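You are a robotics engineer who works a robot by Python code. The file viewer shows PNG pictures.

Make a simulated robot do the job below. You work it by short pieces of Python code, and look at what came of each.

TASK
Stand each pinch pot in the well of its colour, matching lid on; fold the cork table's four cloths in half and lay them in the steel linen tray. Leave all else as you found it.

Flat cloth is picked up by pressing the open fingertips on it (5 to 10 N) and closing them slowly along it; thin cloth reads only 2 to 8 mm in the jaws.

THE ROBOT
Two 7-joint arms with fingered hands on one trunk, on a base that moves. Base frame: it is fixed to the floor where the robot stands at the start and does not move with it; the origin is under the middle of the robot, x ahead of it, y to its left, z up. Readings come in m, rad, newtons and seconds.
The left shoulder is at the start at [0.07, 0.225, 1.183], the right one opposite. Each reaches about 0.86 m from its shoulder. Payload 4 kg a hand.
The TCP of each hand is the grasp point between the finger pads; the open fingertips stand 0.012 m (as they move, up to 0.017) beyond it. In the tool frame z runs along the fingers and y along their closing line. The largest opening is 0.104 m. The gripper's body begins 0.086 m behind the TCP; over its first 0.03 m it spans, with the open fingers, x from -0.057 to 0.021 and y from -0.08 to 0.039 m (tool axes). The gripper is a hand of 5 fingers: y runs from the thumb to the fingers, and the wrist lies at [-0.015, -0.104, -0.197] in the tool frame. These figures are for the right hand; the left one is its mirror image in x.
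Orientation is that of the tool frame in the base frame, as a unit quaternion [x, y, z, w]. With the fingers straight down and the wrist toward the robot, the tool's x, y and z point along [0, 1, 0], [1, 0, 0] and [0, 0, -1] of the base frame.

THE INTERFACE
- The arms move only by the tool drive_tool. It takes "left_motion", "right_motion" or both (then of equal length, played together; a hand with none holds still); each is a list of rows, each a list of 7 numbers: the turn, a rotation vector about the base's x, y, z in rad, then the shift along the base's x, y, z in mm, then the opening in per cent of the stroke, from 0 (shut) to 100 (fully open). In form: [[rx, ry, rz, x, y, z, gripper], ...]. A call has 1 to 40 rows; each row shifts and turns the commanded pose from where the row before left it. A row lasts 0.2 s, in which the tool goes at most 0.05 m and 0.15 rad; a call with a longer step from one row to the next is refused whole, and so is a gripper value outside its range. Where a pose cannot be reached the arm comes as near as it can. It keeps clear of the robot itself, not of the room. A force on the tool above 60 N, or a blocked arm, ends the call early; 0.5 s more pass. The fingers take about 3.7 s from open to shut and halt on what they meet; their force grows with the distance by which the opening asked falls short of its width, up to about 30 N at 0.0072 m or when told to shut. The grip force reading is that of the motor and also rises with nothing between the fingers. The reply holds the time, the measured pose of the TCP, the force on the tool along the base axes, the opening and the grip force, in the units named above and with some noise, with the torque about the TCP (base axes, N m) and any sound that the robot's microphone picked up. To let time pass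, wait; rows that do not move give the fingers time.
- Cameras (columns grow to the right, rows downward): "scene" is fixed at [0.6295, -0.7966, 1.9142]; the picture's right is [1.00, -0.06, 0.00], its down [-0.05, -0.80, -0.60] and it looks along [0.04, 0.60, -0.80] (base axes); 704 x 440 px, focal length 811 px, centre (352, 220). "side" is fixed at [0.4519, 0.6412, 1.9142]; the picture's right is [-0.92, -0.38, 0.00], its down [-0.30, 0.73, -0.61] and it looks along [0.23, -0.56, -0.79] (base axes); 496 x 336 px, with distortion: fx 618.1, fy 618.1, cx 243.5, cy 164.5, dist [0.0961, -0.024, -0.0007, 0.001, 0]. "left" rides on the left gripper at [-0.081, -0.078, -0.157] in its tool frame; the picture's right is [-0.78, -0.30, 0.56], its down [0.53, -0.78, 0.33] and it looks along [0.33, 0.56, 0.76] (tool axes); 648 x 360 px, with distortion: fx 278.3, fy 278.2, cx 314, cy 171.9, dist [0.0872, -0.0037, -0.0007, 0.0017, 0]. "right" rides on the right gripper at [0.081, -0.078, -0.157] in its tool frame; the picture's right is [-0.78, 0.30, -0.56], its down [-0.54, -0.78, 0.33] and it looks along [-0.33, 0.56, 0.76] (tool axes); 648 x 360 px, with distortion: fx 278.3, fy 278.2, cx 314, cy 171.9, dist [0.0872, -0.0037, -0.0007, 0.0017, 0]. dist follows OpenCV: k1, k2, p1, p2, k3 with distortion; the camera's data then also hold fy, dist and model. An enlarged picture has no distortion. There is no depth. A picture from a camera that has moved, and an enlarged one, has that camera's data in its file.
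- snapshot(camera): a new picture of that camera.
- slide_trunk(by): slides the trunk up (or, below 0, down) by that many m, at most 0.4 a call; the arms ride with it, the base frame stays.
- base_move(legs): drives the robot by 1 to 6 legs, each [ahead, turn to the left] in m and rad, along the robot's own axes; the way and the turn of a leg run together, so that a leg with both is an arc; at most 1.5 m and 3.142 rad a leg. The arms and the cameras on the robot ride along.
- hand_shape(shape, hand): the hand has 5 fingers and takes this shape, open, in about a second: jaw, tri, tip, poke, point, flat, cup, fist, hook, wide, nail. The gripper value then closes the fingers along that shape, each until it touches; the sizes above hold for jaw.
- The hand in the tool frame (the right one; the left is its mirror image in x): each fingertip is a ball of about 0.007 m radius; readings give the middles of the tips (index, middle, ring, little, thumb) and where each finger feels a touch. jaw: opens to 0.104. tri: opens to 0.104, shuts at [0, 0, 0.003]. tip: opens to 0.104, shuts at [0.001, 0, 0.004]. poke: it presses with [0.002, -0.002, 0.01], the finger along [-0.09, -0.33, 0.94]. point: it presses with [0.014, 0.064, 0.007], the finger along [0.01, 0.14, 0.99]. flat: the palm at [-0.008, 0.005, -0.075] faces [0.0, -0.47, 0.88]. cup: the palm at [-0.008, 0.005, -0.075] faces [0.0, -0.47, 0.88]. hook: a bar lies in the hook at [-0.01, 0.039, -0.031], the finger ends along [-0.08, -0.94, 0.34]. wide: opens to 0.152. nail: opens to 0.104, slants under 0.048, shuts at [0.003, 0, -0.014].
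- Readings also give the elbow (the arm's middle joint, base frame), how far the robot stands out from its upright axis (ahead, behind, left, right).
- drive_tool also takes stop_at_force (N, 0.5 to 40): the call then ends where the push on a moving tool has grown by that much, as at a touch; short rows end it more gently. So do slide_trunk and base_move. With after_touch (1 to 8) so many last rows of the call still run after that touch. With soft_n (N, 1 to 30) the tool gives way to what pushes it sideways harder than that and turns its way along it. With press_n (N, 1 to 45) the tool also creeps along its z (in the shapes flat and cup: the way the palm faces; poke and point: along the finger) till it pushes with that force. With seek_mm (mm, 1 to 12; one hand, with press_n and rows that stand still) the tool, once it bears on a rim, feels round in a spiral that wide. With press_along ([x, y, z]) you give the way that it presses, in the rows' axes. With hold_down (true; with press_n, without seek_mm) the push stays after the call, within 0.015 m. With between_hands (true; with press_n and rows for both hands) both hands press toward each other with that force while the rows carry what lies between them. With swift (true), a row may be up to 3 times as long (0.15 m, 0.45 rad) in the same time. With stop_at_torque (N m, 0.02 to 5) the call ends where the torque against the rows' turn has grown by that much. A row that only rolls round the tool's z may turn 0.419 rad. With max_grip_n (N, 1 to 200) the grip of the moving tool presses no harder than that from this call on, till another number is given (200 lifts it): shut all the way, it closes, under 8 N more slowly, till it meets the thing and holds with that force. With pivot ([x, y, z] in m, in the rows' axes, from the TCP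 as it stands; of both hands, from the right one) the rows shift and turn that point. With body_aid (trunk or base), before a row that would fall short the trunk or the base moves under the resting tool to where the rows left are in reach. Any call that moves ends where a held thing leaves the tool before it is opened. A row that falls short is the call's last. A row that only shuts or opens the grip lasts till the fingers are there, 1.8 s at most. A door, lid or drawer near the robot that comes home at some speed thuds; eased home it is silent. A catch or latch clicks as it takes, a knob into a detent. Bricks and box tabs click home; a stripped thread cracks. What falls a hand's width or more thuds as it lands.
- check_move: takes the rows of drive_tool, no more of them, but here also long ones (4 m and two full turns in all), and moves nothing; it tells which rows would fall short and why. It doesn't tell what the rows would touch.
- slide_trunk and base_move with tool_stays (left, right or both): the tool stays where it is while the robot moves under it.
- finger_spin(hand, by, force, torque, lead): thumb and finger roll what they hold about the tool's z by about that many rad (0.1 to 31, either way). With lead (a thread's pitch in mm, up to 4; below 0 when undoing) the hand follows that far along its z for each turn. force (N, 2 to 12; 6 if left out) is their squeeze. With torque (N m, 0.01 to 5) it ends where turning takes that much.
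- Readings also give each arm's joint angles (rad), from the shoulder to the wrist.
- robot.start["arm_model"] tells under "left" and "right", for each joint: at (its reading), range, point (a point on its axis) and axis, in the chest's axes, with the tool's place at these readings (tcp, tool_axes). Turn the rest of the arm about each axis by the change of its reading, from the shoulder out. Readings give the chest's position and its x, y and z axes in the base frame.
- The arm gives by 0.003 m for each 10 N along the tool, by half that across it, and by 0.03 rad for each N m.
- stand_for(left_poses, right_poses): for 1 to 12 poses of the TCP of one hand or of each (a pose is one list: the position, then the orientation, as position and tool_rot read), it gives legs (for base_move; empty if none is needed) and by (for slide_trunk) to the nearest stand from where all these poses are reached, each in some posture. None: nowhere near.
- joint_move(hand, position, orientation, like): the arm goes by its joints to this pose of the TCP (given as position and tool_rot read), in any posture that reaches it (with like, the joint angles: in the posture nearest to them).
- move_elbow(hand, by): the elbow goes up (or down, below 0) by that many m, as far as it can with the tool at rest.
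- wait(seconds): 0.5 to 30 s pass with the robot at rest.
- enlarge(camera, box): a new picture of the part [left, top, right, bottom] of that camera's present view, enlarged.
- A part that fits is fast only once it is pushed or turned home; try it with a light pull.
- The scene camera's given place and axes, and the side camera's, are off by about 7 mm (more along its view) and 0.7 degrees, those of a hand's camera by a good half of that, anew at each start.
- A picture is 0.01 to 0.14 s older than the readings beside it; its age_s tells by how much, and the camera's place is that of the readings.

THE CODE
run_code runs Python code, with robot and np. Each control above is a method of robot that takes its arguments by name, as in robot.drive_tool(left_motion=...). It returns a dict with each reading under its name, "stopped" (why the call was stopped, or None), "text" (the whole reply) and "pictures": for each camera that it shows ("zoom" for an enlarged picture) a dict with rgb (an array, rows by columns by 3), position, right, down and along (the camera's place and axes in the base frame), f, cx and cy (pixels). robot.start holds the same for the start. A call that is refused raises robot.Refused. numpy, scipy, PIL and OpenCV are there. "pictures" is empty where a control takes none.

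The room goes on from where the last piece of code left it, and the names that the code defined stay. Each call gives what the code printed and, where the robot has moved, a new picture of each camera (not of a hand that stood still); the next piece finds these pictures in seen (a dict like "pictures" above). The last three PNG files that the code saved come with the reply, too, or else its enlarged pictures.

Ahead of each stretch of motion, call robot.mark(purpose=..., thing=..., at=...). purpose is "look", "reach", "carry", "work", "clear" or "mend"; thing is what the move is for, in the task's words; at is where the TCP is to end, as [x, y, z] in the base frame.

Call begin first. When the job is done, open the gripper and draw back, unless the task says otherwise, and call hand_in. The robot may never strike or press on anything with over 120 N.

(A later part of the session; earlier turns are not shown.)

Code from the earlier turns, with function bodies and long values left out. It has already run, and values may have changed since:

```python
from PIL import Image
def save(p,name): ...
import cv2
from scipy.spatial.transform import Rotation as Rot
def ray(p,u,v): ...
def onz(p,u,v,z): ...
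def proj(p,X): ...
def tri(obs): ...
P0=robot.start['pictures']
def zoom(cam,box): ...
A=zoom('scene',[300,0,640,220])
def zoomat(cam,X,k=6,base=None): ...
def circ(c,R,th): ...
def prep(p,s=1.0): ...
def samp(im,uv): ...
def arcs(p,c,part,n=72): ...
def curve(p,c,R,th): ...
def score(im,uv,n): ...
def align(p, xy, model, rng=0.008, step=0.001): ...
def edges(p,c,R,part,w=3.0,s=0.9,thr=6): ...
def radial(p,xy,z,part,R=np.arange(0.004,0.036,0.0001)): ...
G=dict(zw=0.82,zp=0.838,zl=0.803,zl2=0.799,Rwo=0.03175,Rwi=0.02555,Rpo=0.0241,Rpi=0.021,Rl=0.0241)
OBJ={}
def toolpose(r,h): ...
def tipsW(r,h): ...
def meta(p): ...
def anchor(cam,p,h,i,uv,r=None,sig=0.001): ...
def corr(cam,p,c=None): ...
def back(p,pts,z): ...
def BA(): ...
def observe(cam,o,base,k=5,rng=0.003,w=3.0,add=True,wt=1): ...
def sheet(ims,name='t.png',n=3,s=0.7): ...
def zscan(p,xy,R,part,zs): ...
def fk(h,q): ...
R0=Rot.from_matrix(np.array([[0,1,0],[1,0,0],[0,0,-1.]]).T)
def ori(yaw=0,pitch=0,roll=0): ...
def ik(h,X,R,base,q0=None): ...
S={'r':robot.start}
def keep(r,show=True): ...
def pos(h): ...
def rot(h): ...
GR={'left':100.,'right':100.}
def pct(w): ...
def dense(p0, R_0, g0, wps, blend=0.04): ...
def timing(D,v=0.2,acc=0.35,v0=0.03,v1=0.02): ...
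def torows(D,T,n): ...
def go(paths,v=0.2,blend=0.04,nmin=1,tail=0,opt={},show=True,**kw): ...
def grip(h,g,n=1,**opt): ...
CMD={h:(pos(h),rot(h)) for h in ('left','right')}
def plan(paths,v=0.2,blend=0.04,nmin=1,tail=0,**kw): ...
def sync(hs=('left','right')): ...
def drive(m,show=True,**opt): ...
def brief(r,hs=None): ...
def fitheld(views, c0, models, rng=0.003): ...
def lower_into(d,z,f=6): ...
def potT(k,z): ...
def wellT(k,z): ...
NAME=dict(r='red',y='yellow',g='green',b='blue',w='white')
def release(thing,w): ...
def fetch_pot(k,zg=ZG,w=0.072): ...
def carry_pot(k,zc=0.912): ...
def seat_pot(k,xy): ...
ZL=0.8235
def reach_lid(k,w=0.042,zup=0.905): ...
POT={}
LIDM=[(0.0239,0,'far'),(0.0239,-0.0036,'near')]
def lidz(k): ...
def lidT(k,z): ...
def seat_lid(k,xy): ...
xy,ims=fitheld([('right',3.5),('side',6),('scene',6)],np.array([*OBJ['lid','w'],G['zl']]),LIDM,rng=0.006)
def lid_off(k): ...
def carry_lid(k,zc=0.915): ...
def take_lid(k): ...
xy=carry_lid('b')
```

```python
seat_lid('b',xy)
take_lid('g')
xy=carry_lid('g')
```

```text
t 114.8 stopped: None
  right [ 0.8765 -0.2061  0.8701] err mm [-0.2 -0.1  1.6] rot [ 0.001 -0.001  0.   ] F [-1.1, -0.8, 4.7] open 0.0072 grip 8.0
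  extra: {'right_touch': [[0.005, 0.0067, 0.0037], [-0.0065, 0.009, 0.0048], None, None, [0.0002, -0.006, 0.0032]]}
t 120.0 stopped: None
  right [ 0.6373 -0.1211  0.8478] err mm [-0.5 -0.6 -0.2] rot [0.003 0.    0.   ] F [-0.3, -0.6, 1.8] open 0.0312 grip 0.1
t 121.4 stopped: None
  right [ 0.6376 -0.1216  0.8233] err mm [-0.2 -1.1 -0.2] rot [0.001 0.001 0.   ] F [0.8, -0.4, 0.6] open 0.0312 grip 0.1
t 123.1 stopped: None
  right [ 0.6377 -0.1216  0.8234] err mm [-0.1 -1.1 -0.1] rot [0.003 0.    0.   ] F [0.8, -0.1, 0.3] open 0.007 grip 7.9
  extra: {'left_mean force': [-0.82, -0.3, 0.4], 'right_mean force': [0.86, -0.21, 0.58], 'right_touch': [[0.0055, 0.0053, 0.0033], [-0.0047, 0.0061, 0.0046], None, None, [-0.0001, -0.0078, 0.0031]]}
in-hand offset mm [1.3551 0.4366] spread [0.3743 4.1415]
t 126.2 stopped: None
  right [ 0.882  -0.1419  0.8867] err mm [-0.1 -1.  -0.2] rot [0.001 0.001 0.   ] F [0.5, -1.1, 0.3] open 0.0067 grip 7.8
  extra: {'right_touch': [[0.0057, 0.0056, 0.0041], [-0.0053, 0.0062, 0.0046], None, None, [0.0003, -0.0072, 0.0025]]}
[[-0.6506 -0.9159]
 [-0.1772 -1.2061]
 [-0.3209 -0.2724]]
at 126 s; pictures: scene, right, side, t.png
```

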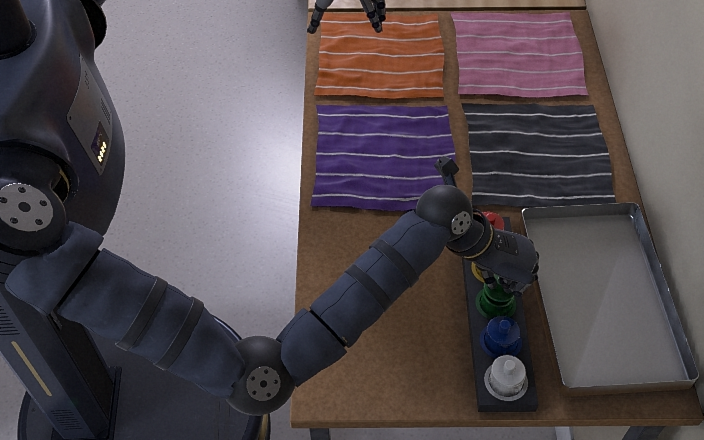

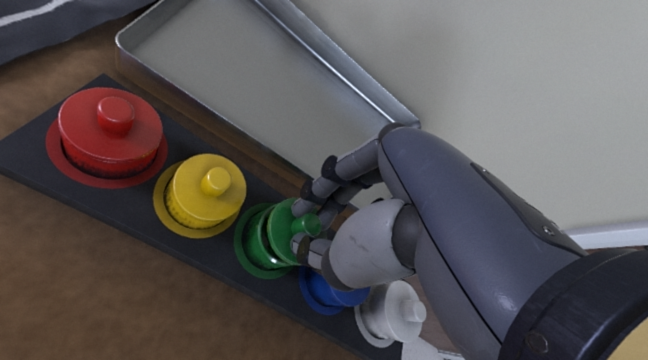

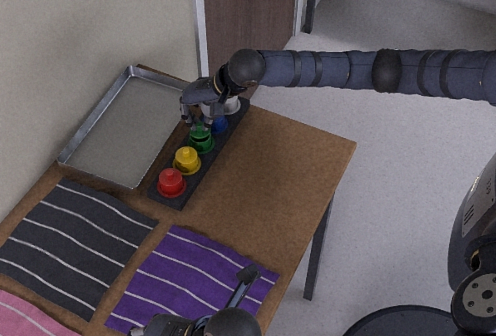

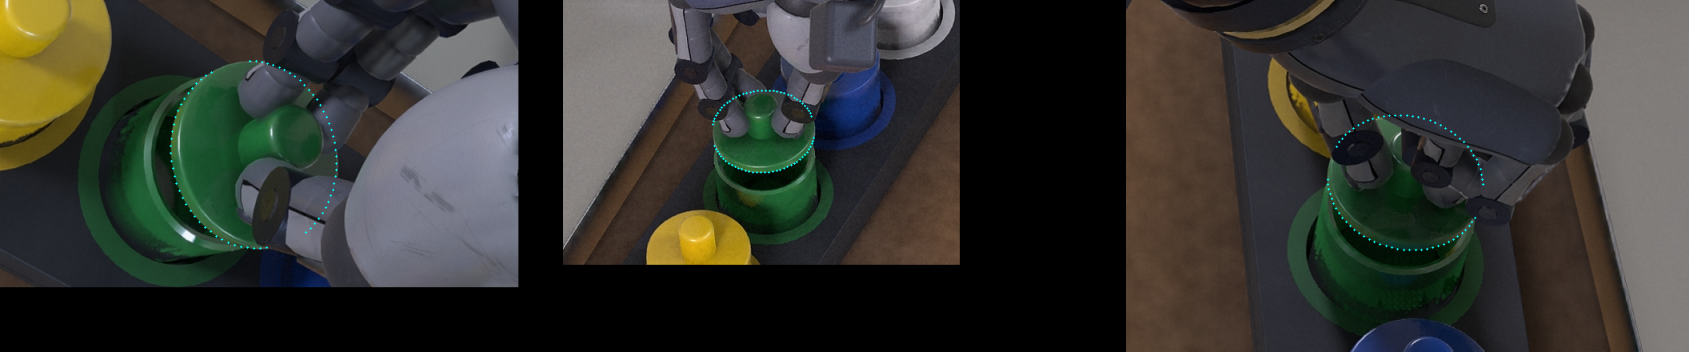

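```python
seat_lid('g',xy)
As=corr('scene',zoom('scene',[300,0,640,220])); 
CL0=dict(orange=[(50,25),(288,28),(299,194),(40,190)],pink=[(312,25),(552,24),(590,190),(329,188)],purple=[(44,210),(307,211),(323,416),(34,412)],grey=[(335,207),(599,209),(643,409),(355,410)])
CL={}
for n,c in CL0.items():
    CL[n]=np.array([onz(As,u,v,0.803)[:2] for u,v in c]); print(n,CL[n].round(3).tolist(),CL[n].mean(0))
print('table',[onz(As,u,v,0.8).round(3) for u,v in [(29,21),(585,20),(11,420),(690,380)]])
ps=corr('scene',P0['scene']); pd=corr('side',P0['side'])
print('table far right',onz(ps,701,421,0.8),tri([(ps,701,421),(pd,139,66)]))
T1=corr('scene',zoom('scene',[510,190,704,311]));T2=corr('scene',zoom('scene',[510,310,704,431]));T3=corr('side',zoom('side',[40,55,240,195]))
```

```text
t 127.3 stopped: None
  right [ 0.8825 -0.1408  0.8706] err mm [ 0.1 -0.8  1.8] rot [ 0.001 -0.001  0.   ] F [0.4, -1.1, 3.7] open 0.0066 grip 7.9
  extra: {'right_touch': [[0.0063, 0.0054, 0.0039], [-0.0057, 0.0062, 0.0038], None, None, [0.0, -0.0072, 0.0028]]}
orange [[0.638, 0.617], [0.89, 0.593], [0.868, 0.342], [0.618, 0.366]] [0.7536 0.4795]
pink [[0.916, 0.596], [1.171, 0.578], [1.15, 0.327], [0.898, 0.348]] [1.0339 0.4621]
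purple [[0.621, 0.339], [0.873, 0.319], [0.852, 0.069], [0.602, 0.091]] [0.737  0.2043]
grey [[0.9, 0.322], [1.152, 0.3], [1.13, 0.056], [0.881, 0.073]] [1.0158 0.188 ]
table [array([0.616, 0.629, 0.8  ]), array([1.209, 0.585, 0.8  ]), array([0.582, 0.086, 0.8  ]), array([1.181, 0.088, 0.8  ])]
table far right [ 1.1491 -0.3423  0.8   ] (array([ 1.1544, -0.3381,  0.7897]), [0.0003, 0.0003])
at 129 s; pictures: scene, right, side, 334_zoom.png, 335_zoom.png, 336_zoom.png
```

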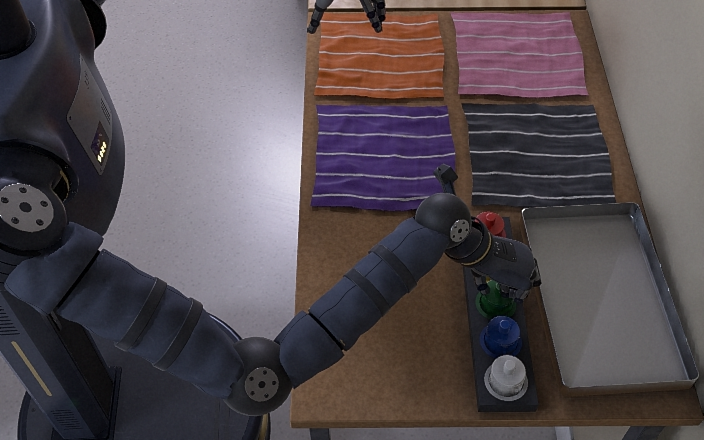

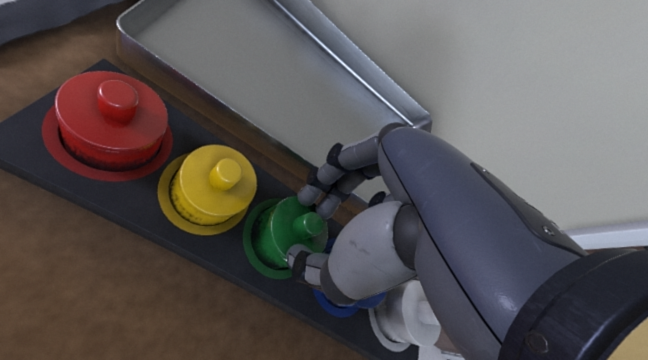

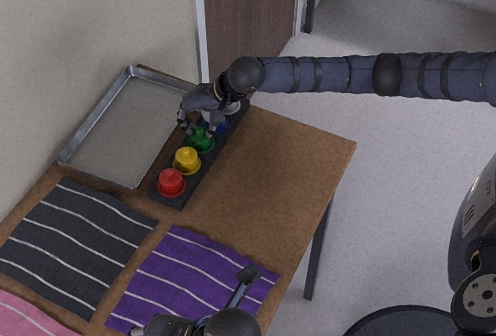

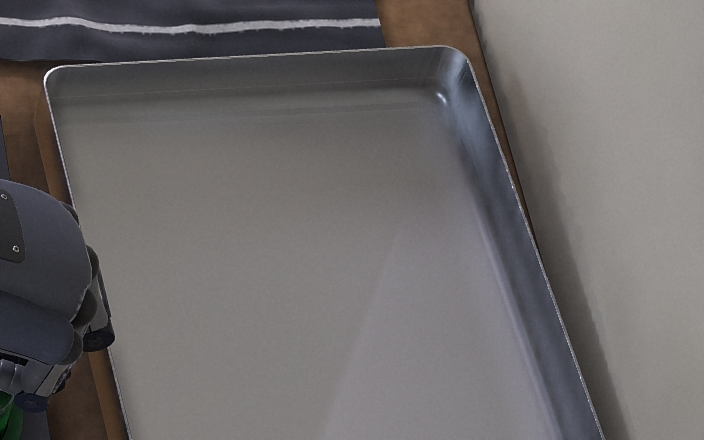

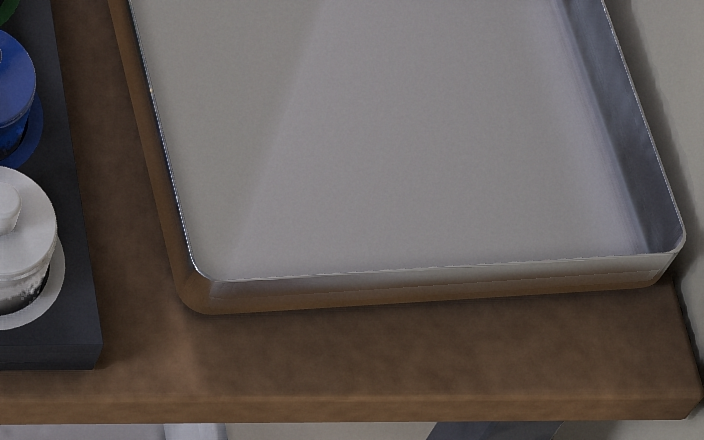

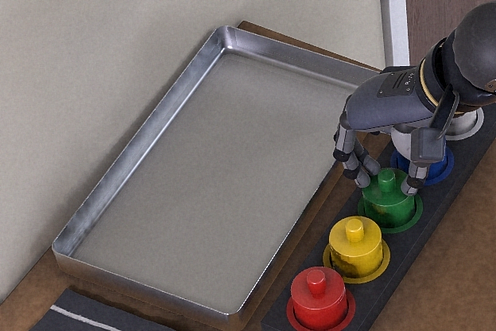

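```python
print(tri([(T1,48,70),(T3,235,314)]),tri([(T1,460,49),(T3,53,248)]),tri([(T2,683,243),(T3,222,26)]))
for z in (0.828,0.832):
    print(z,'near rim',[onz(p,u,v,z)[:2] for p,u,v in [(T1,50,105),(T2,188,245)]],'far rim',[onz(p,u,v,z)[:2] for p,u,v in [(T1,480,93),(T2,670,197)]],
     'left',[onz(p,u,v,z)[:2] for p,u,v in [(T1,90,64),(T1,420,46)]],'right',[onz(p,u,v,z)[:2] for p,u,v in [(T2,240,280),(T2,650,254)]])
# torso front
sp=corr('scene',seen['scene'])
for z in (0.95,1.0,1.1,1.2): print(z,onz(sp,124,180,z),onz(sp,100,238,z))
print(robot.start['stands out'])
```

```text
(array([0.9572, 0.0329, 0.8346]), [0.0013, 0.0013]) (array([1.1509, 0.0319, 0.834 ]), [0.001, 0.001]) (array([ 1.1496, -0.2902,  0.8348]), [0.001, 0.001])
0.828 near rim [array([0.9576, 0.0181]), array([ 0.9563, -0.2737])] far rim [array([1.1569, 0.0107]), array([ 1.1554, -0.2663])] left [array([0.9809, 0.0406]), array([1.1368, 0.0401])] right [array([ 0.9735, -0.2902]), array([ 1.1394, -0.2905])]
0.832 near rim [array([0.9564, 0.0151]), array([ 0.955 , -0.2756])] far rim [array([1.1549, 0.0078]), array([ 1.1535, -0.2682])] left [array([0.9796, 0.0375]), array([1.1349, 0.037 ])] right [array([ 0.9722, -0.292 ]), array([ 1.1375, -0.2923])]
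0.95 [0.3178 0.0467 0.95  ] [ 0.2942 -0.0632  0.95  ]
1.0 [0.3338 0.0031 1.    ] [ 0.3115 -0.1011  1.    ]
1.1 [ 0.3658 -0.0841  1.1   ] [ 0.3459 -0.1767  1.1   ]
1.2 [ 0.3978 -0.1712  1.2   ] [ 0.3804 -0.2524  1.2   ]
[0.62, 0.27, 0.51, 0.54]
at 129 s; pictures: none, as the robot has not moved
```

```python
def ortho(p,xr,yr,z,res=0.0008):
    xs=np.arange(xr[0],xr[1],res); ys=np.arange(yr[1],yr[0],-res)
    X,Y=np.meshgrid(xs,ys); uv=proj(p,np.stack([X.ravel(),Y.ravel(),np.full(X.size,z)],1)).astype(np.float32)
    return cv2.remap(np.asarray(p['rgb']),uv[:,0].reshape(X.shape),uv[:,1].reshape(X.shape),cv2.INTER_CUBIC)
def grid(im,xr,yr,res=0.0008,step=0.05):
    im=im.copy()
    for x in np.arange(np.ceil(xr[0]/step)*step,xr[1],step):
        u=int(round((x-xr[0])/res)); im[::6,min(u,im.shape[1]-1)]=(0,255,255); cv2.putText(im,'%.2f'%x,(u+2,10),0,0.38,(0,255,255),1)
    for y in np.arange(np.ceil(yr[0]/step)*step,yr[1],step):
        v=int(round((yr[1]-y)/res)); im[min(v,im.shape[0]-1),::6]=(0,255,255); cv2.putText(im,'%.2f'%y,(2,v-2),0,0.38,(0,255,255),1)
    return im
def zoomrect(cam,xr,yr,z):
    base=corr(cam,robot.snapshot(camera=cam)['pictures'][cam]); h,w=base['rgb'].shape[:2]
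    uv=proj(base,np.array([[x,y,z] for x in xr for y in yr])); lo=np.clip(uv.min(0),0,[w,h]); hi=np.clip(uv.max(0),0,[w,h])
    return corr(cam,zoom(cam,[lo[0],lo[1],hi[0],hi[1]]))
def top(cam,xr,yr,z,res=0.0008,gam=0.8):
    im=ortho(zoomrect(cam,xr,yr,z),xr,yr,z,res); return grid((255*(im/255.)**gam).astype(np.uint8),xr,yr,res)
xr,yr=(0.57,1.21),(0.02,0.65)
Image.fromarray(grid(ortho(corr('scene',A),xr,yr,0.802,0.0006),xr,yr,0.0006)).save('t.png')
sp=corr('scene',seen['scene'])
for z in (0.05,0.1,0.2,0.25): print(z,[np.linalg.norm(onz(sp,u,v,z)[:2]-[0.201,0]).round(3) for u,v in [(270,425),(262,385),(165,302),(20,420)]])
```

```text
0.05 [np.float64(0.264), np.float64(0.276), np.float64(0.391), np.float64(0.353)]
0.1 [np.float64(0.268), np.float64(0.27), np.float64(0.359), np.float64(0.328)]
0.2 [np.float64(0.28), np.float64(0.264), np.float64(0.296), np.float64(0.283)]
0.25 [np.float64(0.288), np.float64(0.265), np.float64(0.265), np.float64(0.262)]
at 129 s; pictures: t.png
```

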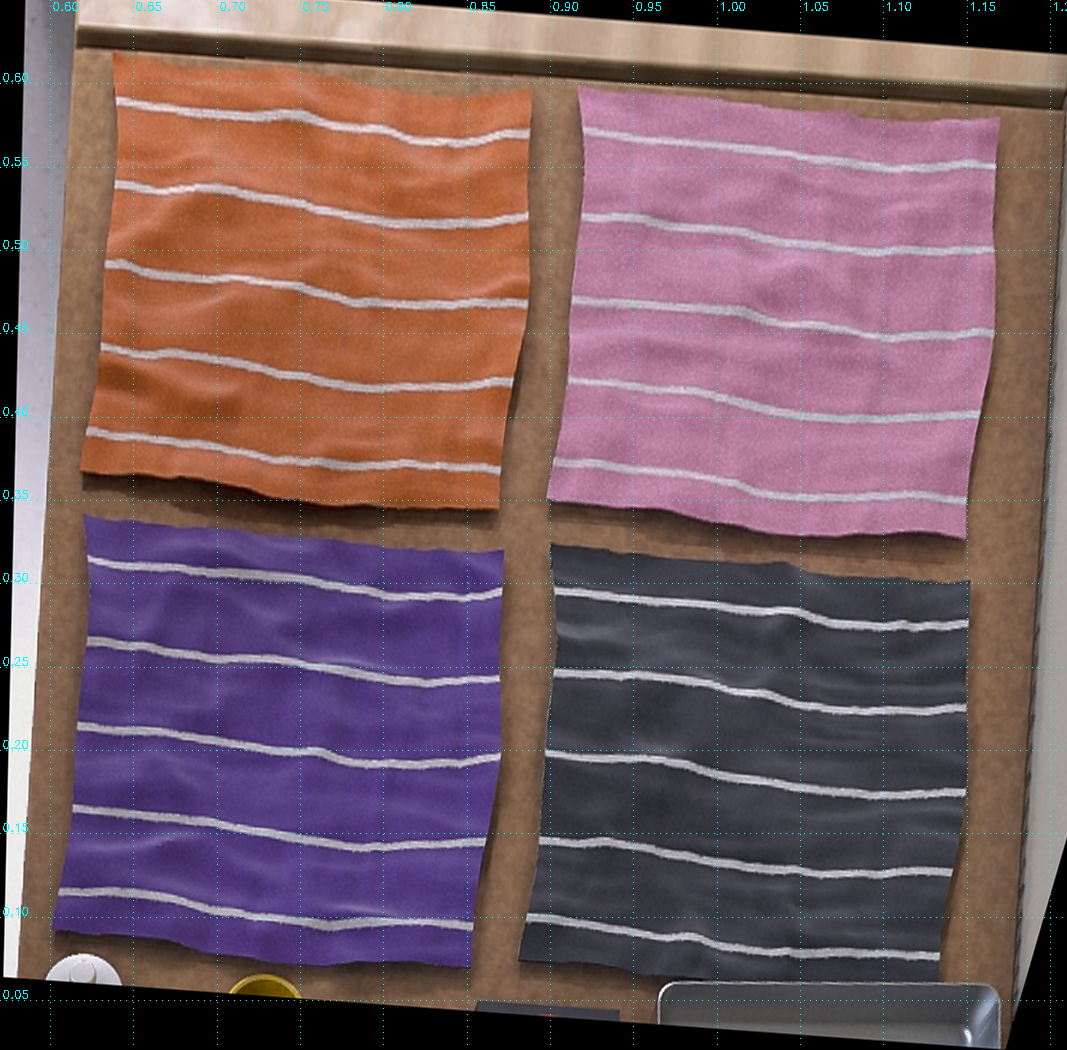

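```python
Ac,Cc=corr('scene',A),None
# A was overwritten order-safe: re-measure with fresh zooms
Zs=corr('scene',zoom('scene',[300,90,520,227])); Zd=corr('side',zoom('side',[70,200,300,336]))
sheet([Zs['rgb'],Zd['rgb']],n=2,s=1)
```

```text
at 129 s; pictures: t.png
```

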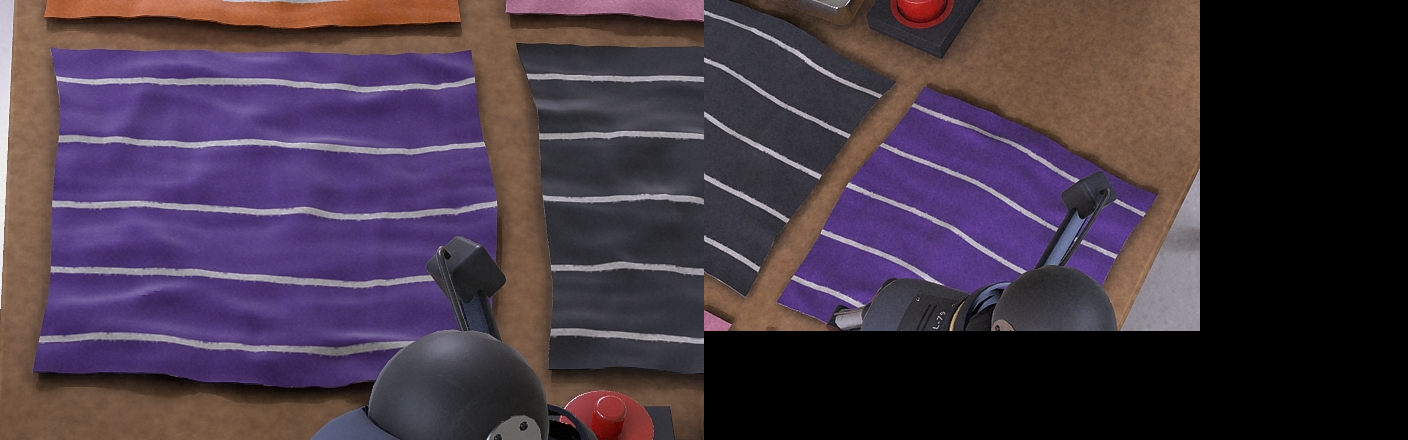

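```python
print(tri([(Zs,34,372),(Zd,1159-704,190)]),tri([(Zs,471,50),(Zd,777-704,304)]),tri([(Zs,517,43),(Zd,745-704,296)]),tri([(Zs,550,369),(Zd,897-704,82)]))
for n,c in CL0.items():
    CL[n]=np.array([onz(As,u,v,0.806)[:2] for u,v in c]); print(n,CL[n].round(3).tolist(),CL[n].mean(0))
S['hs']=['left','right']
def pair(c,z,yaw=0,pitch=0,sep=0.19,toe=0.17):
    e=np.array([-np.sin(yaw),np.cos(yaw),0]); c=np.array([c[0],c[1],z])
    P=Rot.from_euler('z',yaw)*Rot.from_euler('y',-pitch)
    return {'left':(c+e*sep/2,P*Rot.from_euler('z',-toe)*R0),'right':(c-e*sep/2,P*Rot.from_euler('z',toe)*R0)}
def clothmid(n):
    c=CL[n]; a=(c[0]+c[1])/2; b=(c[2]+c[3])/2; d=a-b
    return (a+b)/2,np.arctan2(-d[0],d[1])
c,yw=clothmid('purple'); print(c,yw)
sync(['left'])
for sep,toe in [(0.19,0.17),(0.2,0.14),(0.19,0.1),(0.18,0.17)]:
    g=pair(c,0.84,yw,0,sep,toe); p=CMD['right'][0]
    m=plan({'right':[([p[0],p[1],0.925],R0,None),(g['right'][0]+[0,0,0.07],g['right'][1],pct(0.04)),(*g['right'],None)],'left':[(g['left'][0]+[0,0,0.06],g['left'][1],pct(0.04)),(*g['left'],None)]},v=0.15,blend=0.03)
    print(sep,toe,len(m['left_motion']),robot.check_move(**m)['text'])
```

```text
(array([0.6016, 0.0867, 0.8087]), [0.0003, 0.0003]) (array([0.8712, 0.3169, 0.8047]), [0.0006, 0.0006]) (array([0.9002, 0.3213, 0.8045]), [0.0, 0.0]) (array([0.8805, 0.0728, 0.8029]), [0.0009, 0.0009])
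orange [[0.638, 0.613], [0.89, 0.589], [0.868, 0.339], [0.618, 0.363]] [0.7533 0.476 ]
pink [[0.916, 0.592], [1.169, 0.574], [1.148, 0.324], [0.898, 0.345]] [1.0328 0.4587]
purple [[0.621, 0.336], [0.872, 0.316], [0.852, 0.066], [0.602, 0.089]] [0.7367 0.2016]
grey [[0.9, 0.319], [1.151, 0.297], [1.128, 0.054], [0.88, 0.071]] [1.0147 0.1853]
[0.7367 0.2016] -0.07828248520839128
0.19 0.17 16 every row is in reach
left fingertips at the last pose, as now bent (base frame): [[0.799, 0.276, 0.837], [0.804, 0.292, 0.836], [0.809, 0.308, 0.84], [0.81, 0.323, 0.859], [0.687, 0.31, 0.838]]
right fingertips at the last pose, as now bent (base frame): [[0.749, 0.116, 0.836], [0.75, 0.098, 0.836], [0.724, 0.08, 0.896], [0.723, 0.069, 0.903], [0.708, 0.104, 0.837]]
0.2 0.14 16 every row is in reach
left fingertips at the last pose, as now bent (base frame): [[0.8, 0.283, 0.837], [0.804, 0.299, 0.836], [0.809, 0.315, 0.84], [0.809, 0.331, 0.859], [0.687, 0.314, 0.838]]
right fingertips at the last pose, as now bent (base frame): [[0.749, 0.111, 0.836], [0.749, 0.093, 0.836], [0.723, 0.076, 0.896], [0.722, 0.065, 0.903], [0.708, 0.1, 0.837]]
0.19 0.1 16 every row is in reach
left fingertips at the last pose, as now bent (base frame): [[0.8, 0.28, 0.837], [0.804, 0.296, 0.836], [0.808, 0.313, 0.84], [0.808, 0.328, 0.859], [0.686, 0.306, 0.838]]
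right fingertips at the last pose, as now bent (base frame): [[0.75, 0.115, 0.836], [0.749, 0.097, 0.836], [0.722, 0.08, 0.896], [0.721, 0.069, 0.903], [0.708, 0.105, 0.837]]
0.18 0.17 16 every row is in reach
left fingertips at the last pose, as now bent (base frame): [[0.798, 0.271, 0.837], [0.803, 0.287, 0.836], [0.809, 0.303, 0.84], [0.809, 0.319, 0.859], [0.686, 0.305, 0.838]]
right fingertips at the last pose, as now bent (base frame): [[0.749, 0.122, 0.836], [0.75, 0.104, 0.836], [0.724, 0.085, 0.896], [0.723, 0.074, 0.903], [0.708, 0.109, 0.837]]
at 129 s; pictures: scene, side
```

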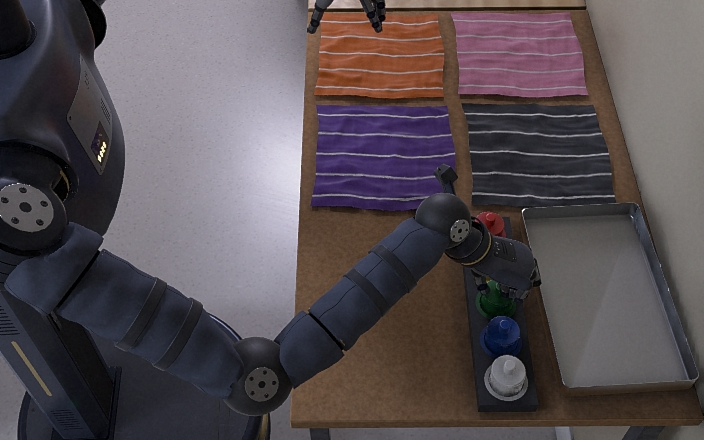

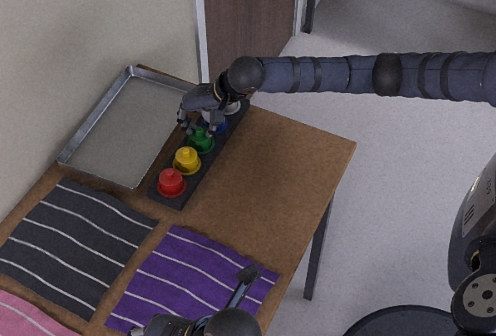

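```python
SEP,TOE=0.2,0.17
g=pair(c,0.832,yw,0,SEP,TOE); p=CMD['right'][0]
robot.mark(purpose='reach',thing='purple cloth',at=[*g['right'][0][:2],0.815])
keep(robot.hand_shape(shape='tri',hand='left'),False)
W=0.042
m=plan({'right':[([p[0],p[1],0.93],R0,None),(g['right'][0]+[0.02,-0.02,0.085],g['right'][1],pct(W)),(*g['right'],None)],'left':[(g['left'][0]+[0,0.01,0.06],g['left'][1],pct(W)),(*g['left'],None)]},v=0.15,blend=0.03)
r=drive(m); print(r['left_elbow'],r['right_elbow'],r['left_fingertips'],r['right_fingertips'])
```

```text
t 133.6 stopped: None
  left [0.7442 0.3009 0.8315] err mm [-0.3 -0.4 -0.5] rot [ 0.001 -0.001 -0.247] F [0.1, 0.0, 1.1] open 0.0408 grip 0.0
  right [0.7293 0.1013 0.8318] err mm [ 0.4 -0.6 -0.2] rot [-0.003  0.     0.089] F [0.5, -1.7, 1.8] open 0.0414 grip 0.0
[0.388, 0.51, 1.065] [0.514, -0.204, 0.96] [[-0.0082, 0.027, 0.0045], [0.0097, 0.0284, 0.0037], [0.0249, -0.0076, -0.0551], [0.0353, -0.0084, -0.0617], [0.0005, -0.0292, 0.0027]] [[0.009, 0.0285, 0.0036], [-0.0095, 0.0284, 0.0042], [-0.0254, -0.0073, -0.0552], [-0.0371, -0.0082, -0.0615], [-0.0001, -0.0288, 0.0036]]
at 134 s; pictures: scene, right, left, side
```

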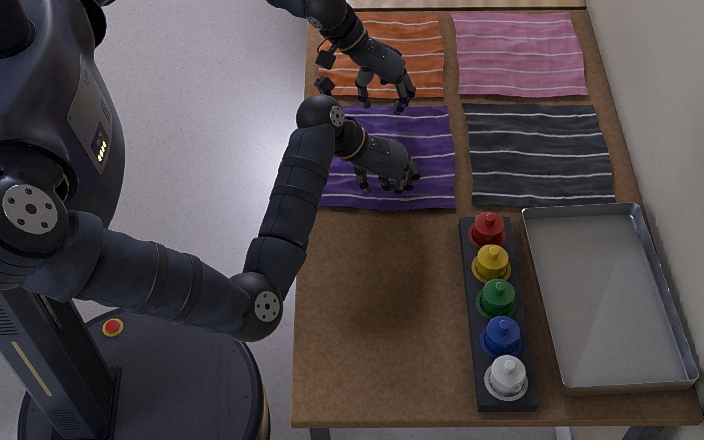

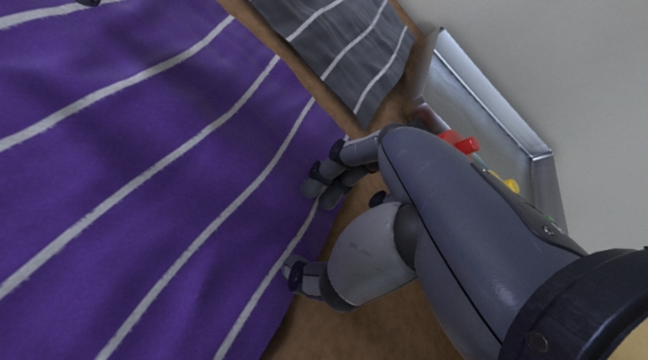

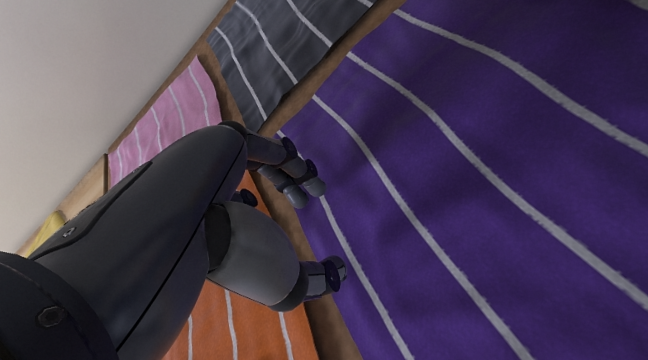

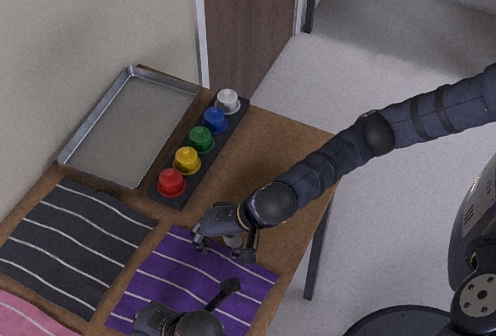

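```python
def both(rows): return {'left_motion':[list(r) for r in rows],'right_motion':[list(r) for r in rows]}
robot.mark(purpose='work',thing='purple cloth',at=[*g['right'][0][:2],0.813])
r=drive(both([[0,0,0,0,0,0,pct(W)]]*9),press_n=7,max_grip_n=200); print(r['text'][:300])
```

```text
t 135.8 stopped: None
  left [0.7443 0.3018 0.8137] err mm [0. 0. 0.] rot [ 0.001 -0.001 -0.247] F [-0.2, -1.0, 0.8] open 0.0408 grip 0.0
  right [0.7292 0.101  0.8199] err mm [0. 0. 0.] rot [-0.003  0.     0.089] F [-0.2, -0.2, 1.0] open 0.0414 grip 0.0
  extra: {'left_mean force': [0.1, 0.04, 0.77], 'right_mean force': [-0.01, -0.37, 1.56]}
t: 135.8
left_position: [0.7443, 0.3018, 0.8137]
left_tool_rot: [0.789, 0.615, 0.001, 0.0]
left_contact_force: [-0.2, -1.0, 0.8]
left_mean force: [0.1, 0.04, 0.77]
left_ft_torque: [0.28, -0.04, 0.26]
left_opening: 0.0408
left_finger_force: 0.0
left_shape: tri
left_fingertips: [[-0.0082, 0.027, 0.004
at 136 s; pictures: scene, right, left, side
```

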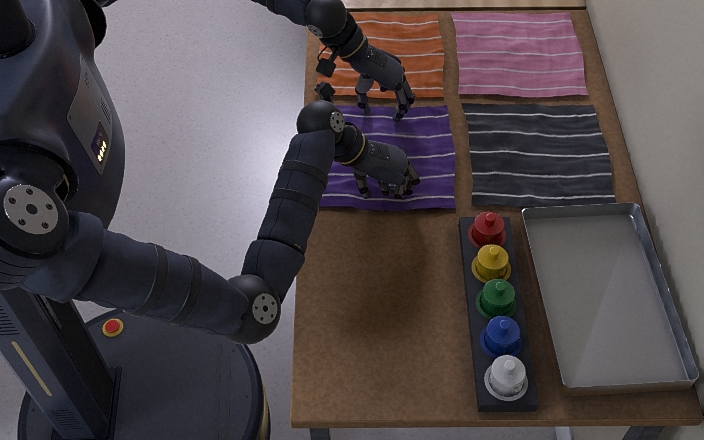

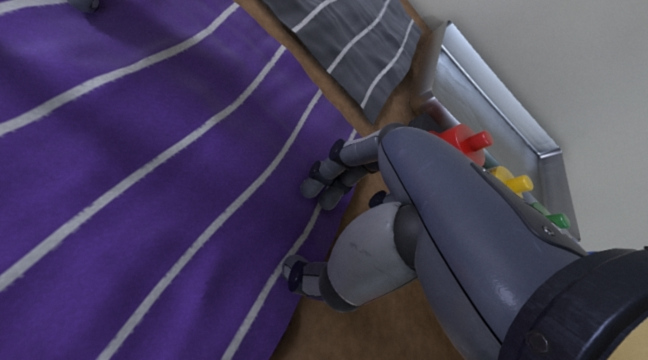

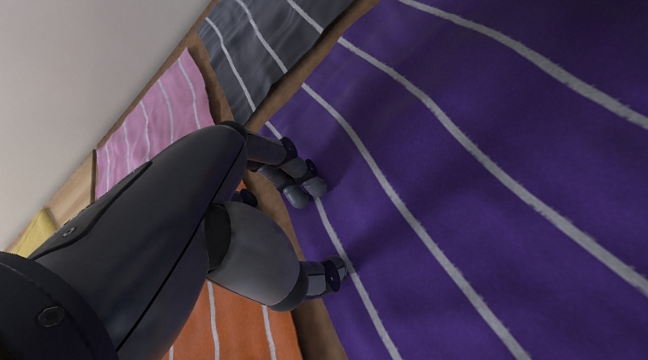

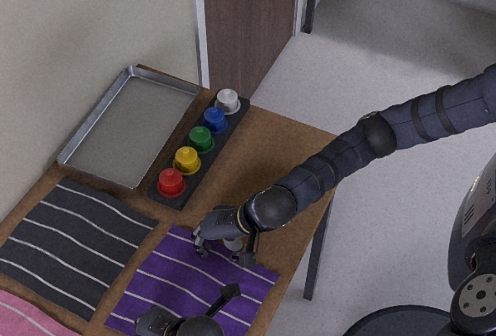

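```python
m=both([[0,0,0,0,0,0,pct(W)]]*9)
for i in range(3): m['right_motion'][i][5]=-2.0
r=drive(m,press_n=7)
```

```text
t 137.9 stopped: None
  left [0.7443 0.3007 0.8127] err mm [0. 0. 0.] rot [ 0.003 -0.003 -0.244] F [-1.6, 0.2, 7.5] open 0.0397 grip 0.0
  right [0.7281 0.1017 0.812 ] err mm [0. 0. 0.] rot [0.    0.    0.089] F [1.1, -0.9, 6.5] open 0.0411 grip 0.1
  extra: {'left_mean force': [-1.39, 0.99, 6.79], 'right_mean force': [0.92, -0.66, 5.58]}
at 138 s; pictures: scene, right, side
```

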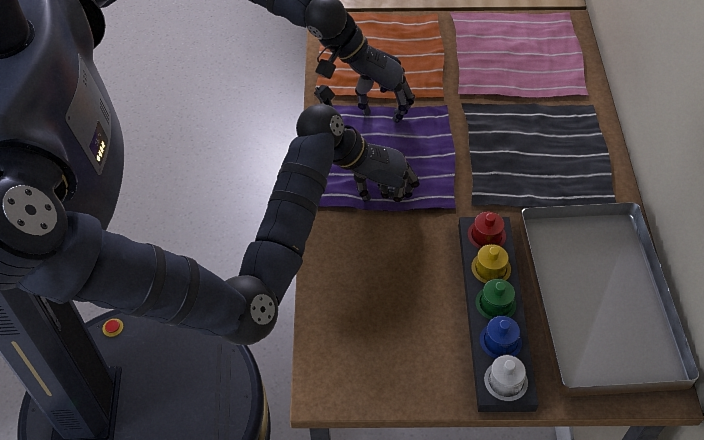

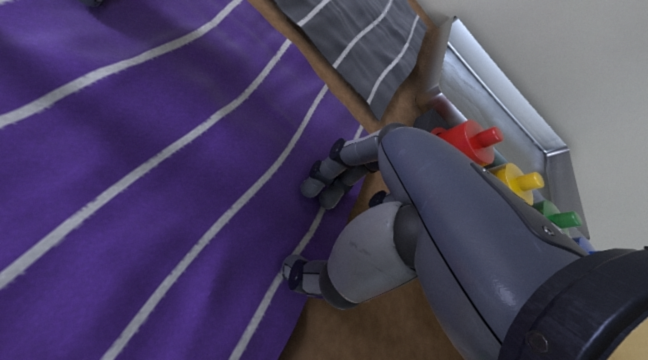

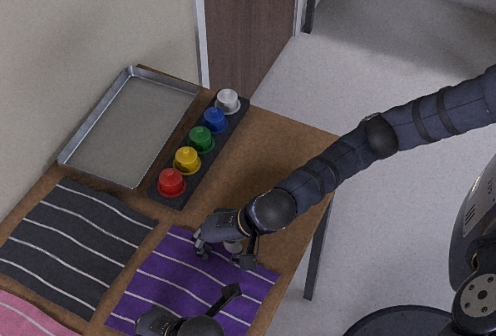

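```python
rows=[[0,0,0,0,0,0,pct(w)] for w in np.linspace(W,0,12)[1:]]+[[0,0,0,0,0,0,0]]*2
r=drive(both(rows),press_n=7); print(r['left_fingertips'],r['right_fingertips'])
def handzoom(h,k=2.2,dz=0.0):
    base=corr(h,robot.snapshot(camera=h)['pictures'][h])
    return corr(h,zoomat(h,pos(h)+[0,0,dz],k=k,base=base))
def look4(c,k=3.5,gam=0.75):
    ims=[handzoom('left')['rgb'],handzoom('right')['rgb'],zoomat('scene',c,k=k,base=corr('scene',P0['scene']))['rgb'],zoomat('side',c,k=k*0.7,base=corr('side',P0['side']))['rgb']]
    sheet([(255*(np.asarray(i)/255.)**gam).astype(np.uint8) for i in ims],n=2,s=1)
look4([*c,0.82])
```

```text
t 139.2 stopped: stopped in row 1 (right hand): the held thing left the tool; the commanded pose is now the measured one
  left [0.7449 0.3008 0.8119] err mm [0. 0. 0.] rot [ 0.001 -0.001 -0.247] F [0.2, 0.0, 0.2] open 0.0301 grip 5.6
  right [0.7315 0.1016 0.8118] err mm [0. 0. 0.] rot [ 0.001 -0.007  0.089] F [-0.8, -1.6, 3.7] open 0.0371 grip 0.1
  extra: {'stopped in row 1 (right hand)': 'the held thing left the tool; the commanded pose is now the measured one'}
[[-0.0082, 0.0222, 0.0029], [0.009, 0.0203, 0.0033], [0.025, -0.0071, -0.0598], [0.0358, -0.0081, -0.0669], [-0.0006, -0.0154, 0.0025]] [[0.0083, 0.027, 0.0035], [-0.0096, 0.0259, 0.0044], [-0.0254, -0.0073, -0.0552], [-0.0371, -0.0083, -0.0628], [0.0001, -0.0256, 0.0027]]
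at 139 s; pictures: scene, right, left, side, t.png
```

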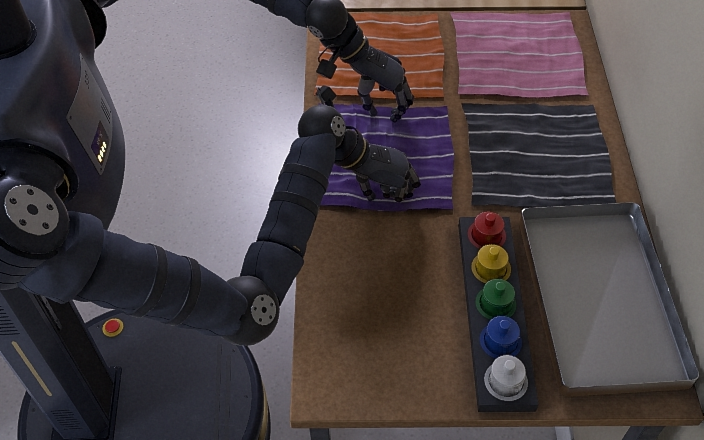

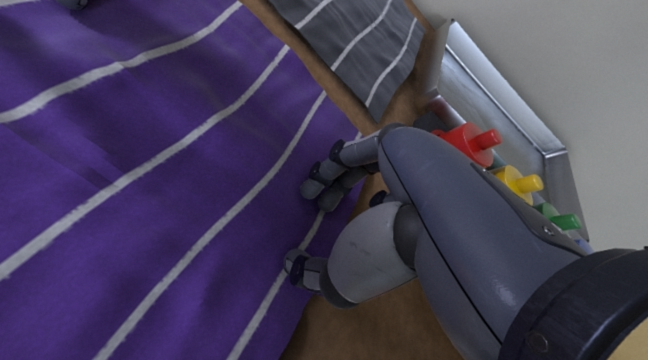

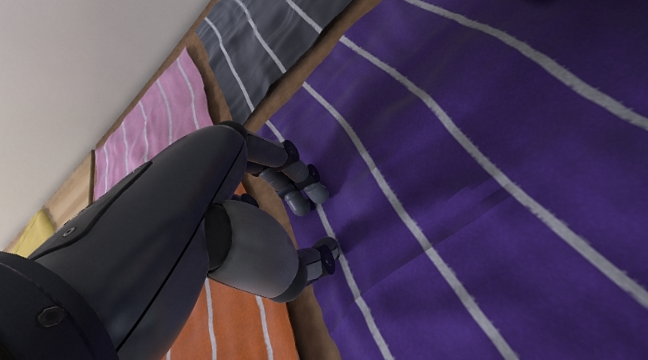

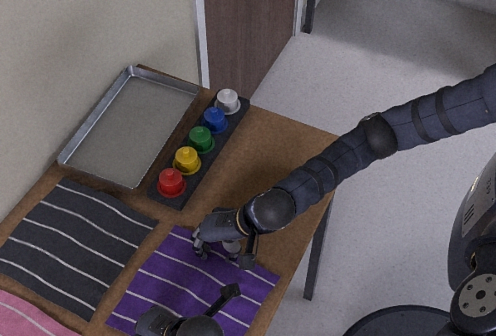

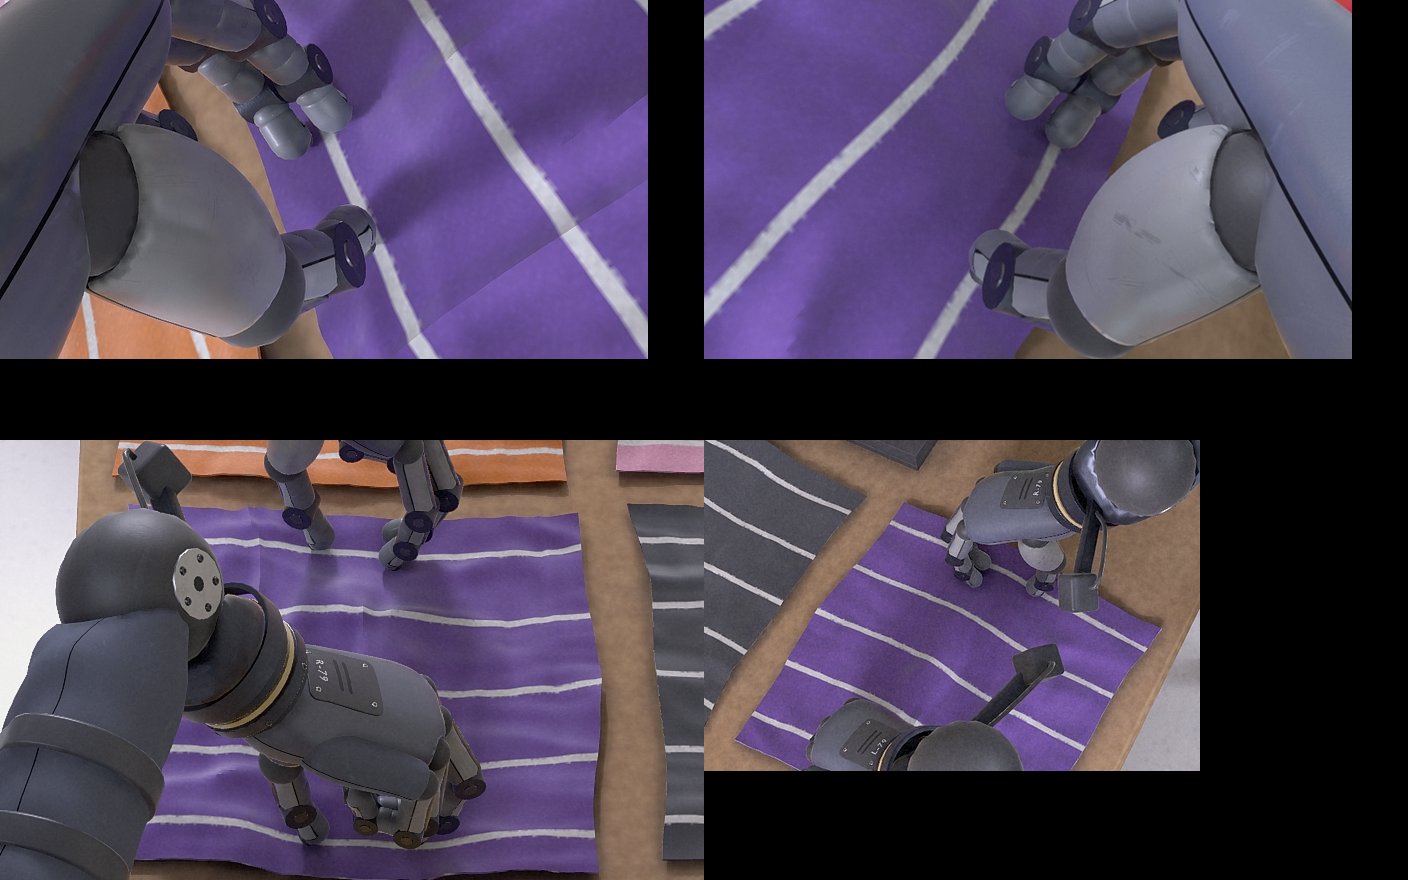

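```python
robot.mark(purpose='mend',thing='purple cloth',at=[*g['right'][0][:2],0.812])
W=0.046
GR.update(left=pct(0.032),right=pct(0.037))
g=pair(c,0.817,yw,0.02,SEP,TOE)
r=go({h:[(g[h][0],g[h][1],None)] for h in g},v=0.03,show=False)
r=drive(both([[0,0,0,0,0,0,pct(W)]]),show=True)
robot.mark(purpose='work',thing='purple cloth',at=[*g['right'][0][:2],0.812])
r=drive(both([[0,0,0,0,0,-2.0,pct(W)]]*3+[[0,0,0,0,0,0,pct(W)]]*4),press_n=9)
print(r['left_fingertips'],r['right_fingertips'],r['left_ft_torque'],r['right_ft_torque'])
```

```text
t 140.8 stopped: None
  left [0.7441 0.3014 0.817 ] err mm [-0.4  0.1  0. ] rot [ 0.003 -0.023 -0.245] F [-0.6, 0.5, -1.2] open 0.0445 grip 0.1
  right [0.7282 0.1022 0.8154] err mm [-0.7  0.3 -1.6] rot [-0.001 -0.024  0.089] F [0.4, -0.4, 0.8] open 0.0456 grip 0.0
  extra: {'left_mean force': [-0.56, 0.42, -1.26], 'right_mean force': [0.3, -0.27, 0.7]}
t 142.6 stopped: None
  left [0.7448 0.3013 0.8126] err mm [0. 0. 0.] rot [ 0.006 -0.023 -0.245] F [-0.4, 0.9, 8.5] open 0.0458 grip 0.0
  right [0.7279 0.1024 0.8123] err mm [0. 0. 0.] rot [ 0.003 -0.023  0.091] F [2.5, -1.7, 8.7] open 0.0459 grip 0.1
  extra: {'left_mean force': [-0.3, 0.73, 10.99], 'right_mean force': [1.32, -1.35, 10.87]}
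[[-0.0085, 0.03, 0.0039], [0.0091, 0.0305, 0.0039], [0.0245, -0.0065, -0.0553], [0.0374, -0.0077, -0.0619], [0.0, -0.0313, 0.003]] [[0.0078, 0.0295, 0.0036], [-0.0089, 0.0292, 0.0041], [-0.0254, -0.0073, -0.0552], [-0.0371, -0.0083, -0.0628], [-0.0006, -0.0294, 0.003]] [0.35, 0.17, 0.09] [0.07, 0.48, 0.27]
at 143 s; pictures: scene, right, left, side
```

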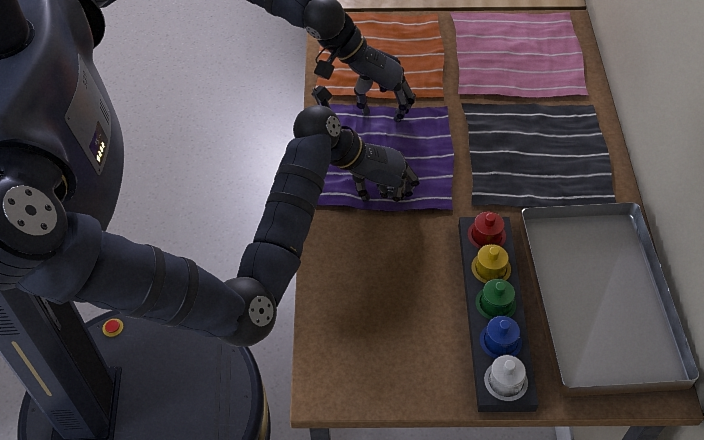

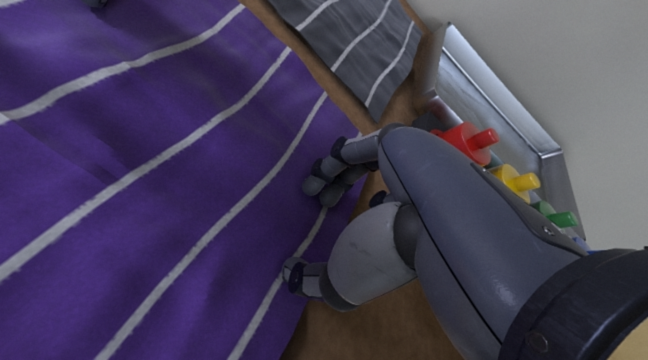

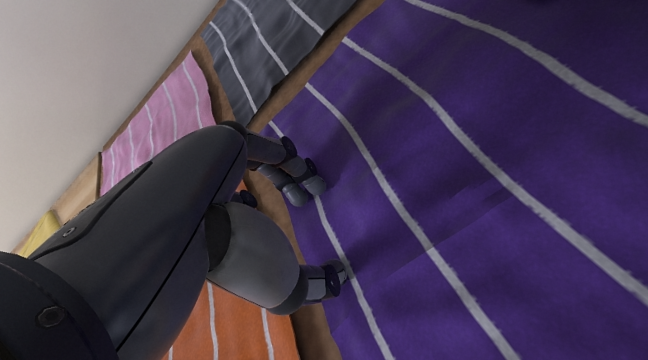

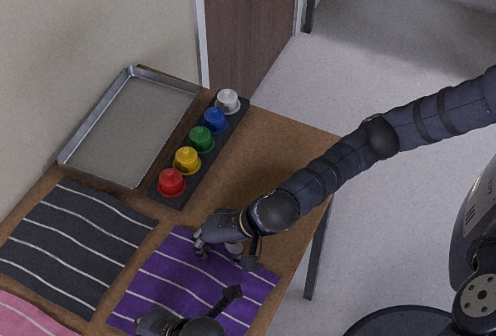

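```python
r=drive(both([[0,0,0,0,0,0,0]]*2)); print(r['left_fingertips'],r['right_fingertips'])
look4([*c,0.82])
```

```text
t 145.5 stopped: stopped in row 1 (left hand): the held thing left the tool; the commanded pose is now the measured one
  left [0.7438 0.301  0.8109] err mm [0. 0. 0.] rot [ 0.003 -0.023 -0.245] F [-1.8, 1.4, 2.9] open 0.0 grip 29.7
  right [0.7279 0.1028 0.8115] err mm [0. 0. 0.] rot [ 0.003 -0.023  0.091] F [0.1, -0.1, 1.0] open 0.0013 grip 30.1
  extra: {'left_mean force': [-1.32, 0.81, 8.14], 'right_mean force': [0.08, -1.1, 8.85], 'stopped in row 1 (left hand)': 'the held thing left the tool; the commanded pose is now the measured one'}
[[-0.0068, -0.0035, 0.0012], [0.0102, -0.0061, 0.0005], [0.0253, -0.0066, -0.0582], [0.0355, -0.0067, -0.0651], [0.0003, -0.0095, 0.0006]] [[0.0082, -0.0022, 0.0023], [-0.0096, -0.0074, -0.0016], [-0.0247, -0.0072, -0.059], [-0.0361, -0.0072, -0.0648], [0.0011, -0.0077, -0.0009]]
at 146 s; pictures: scene, right, left, side, t.png
```

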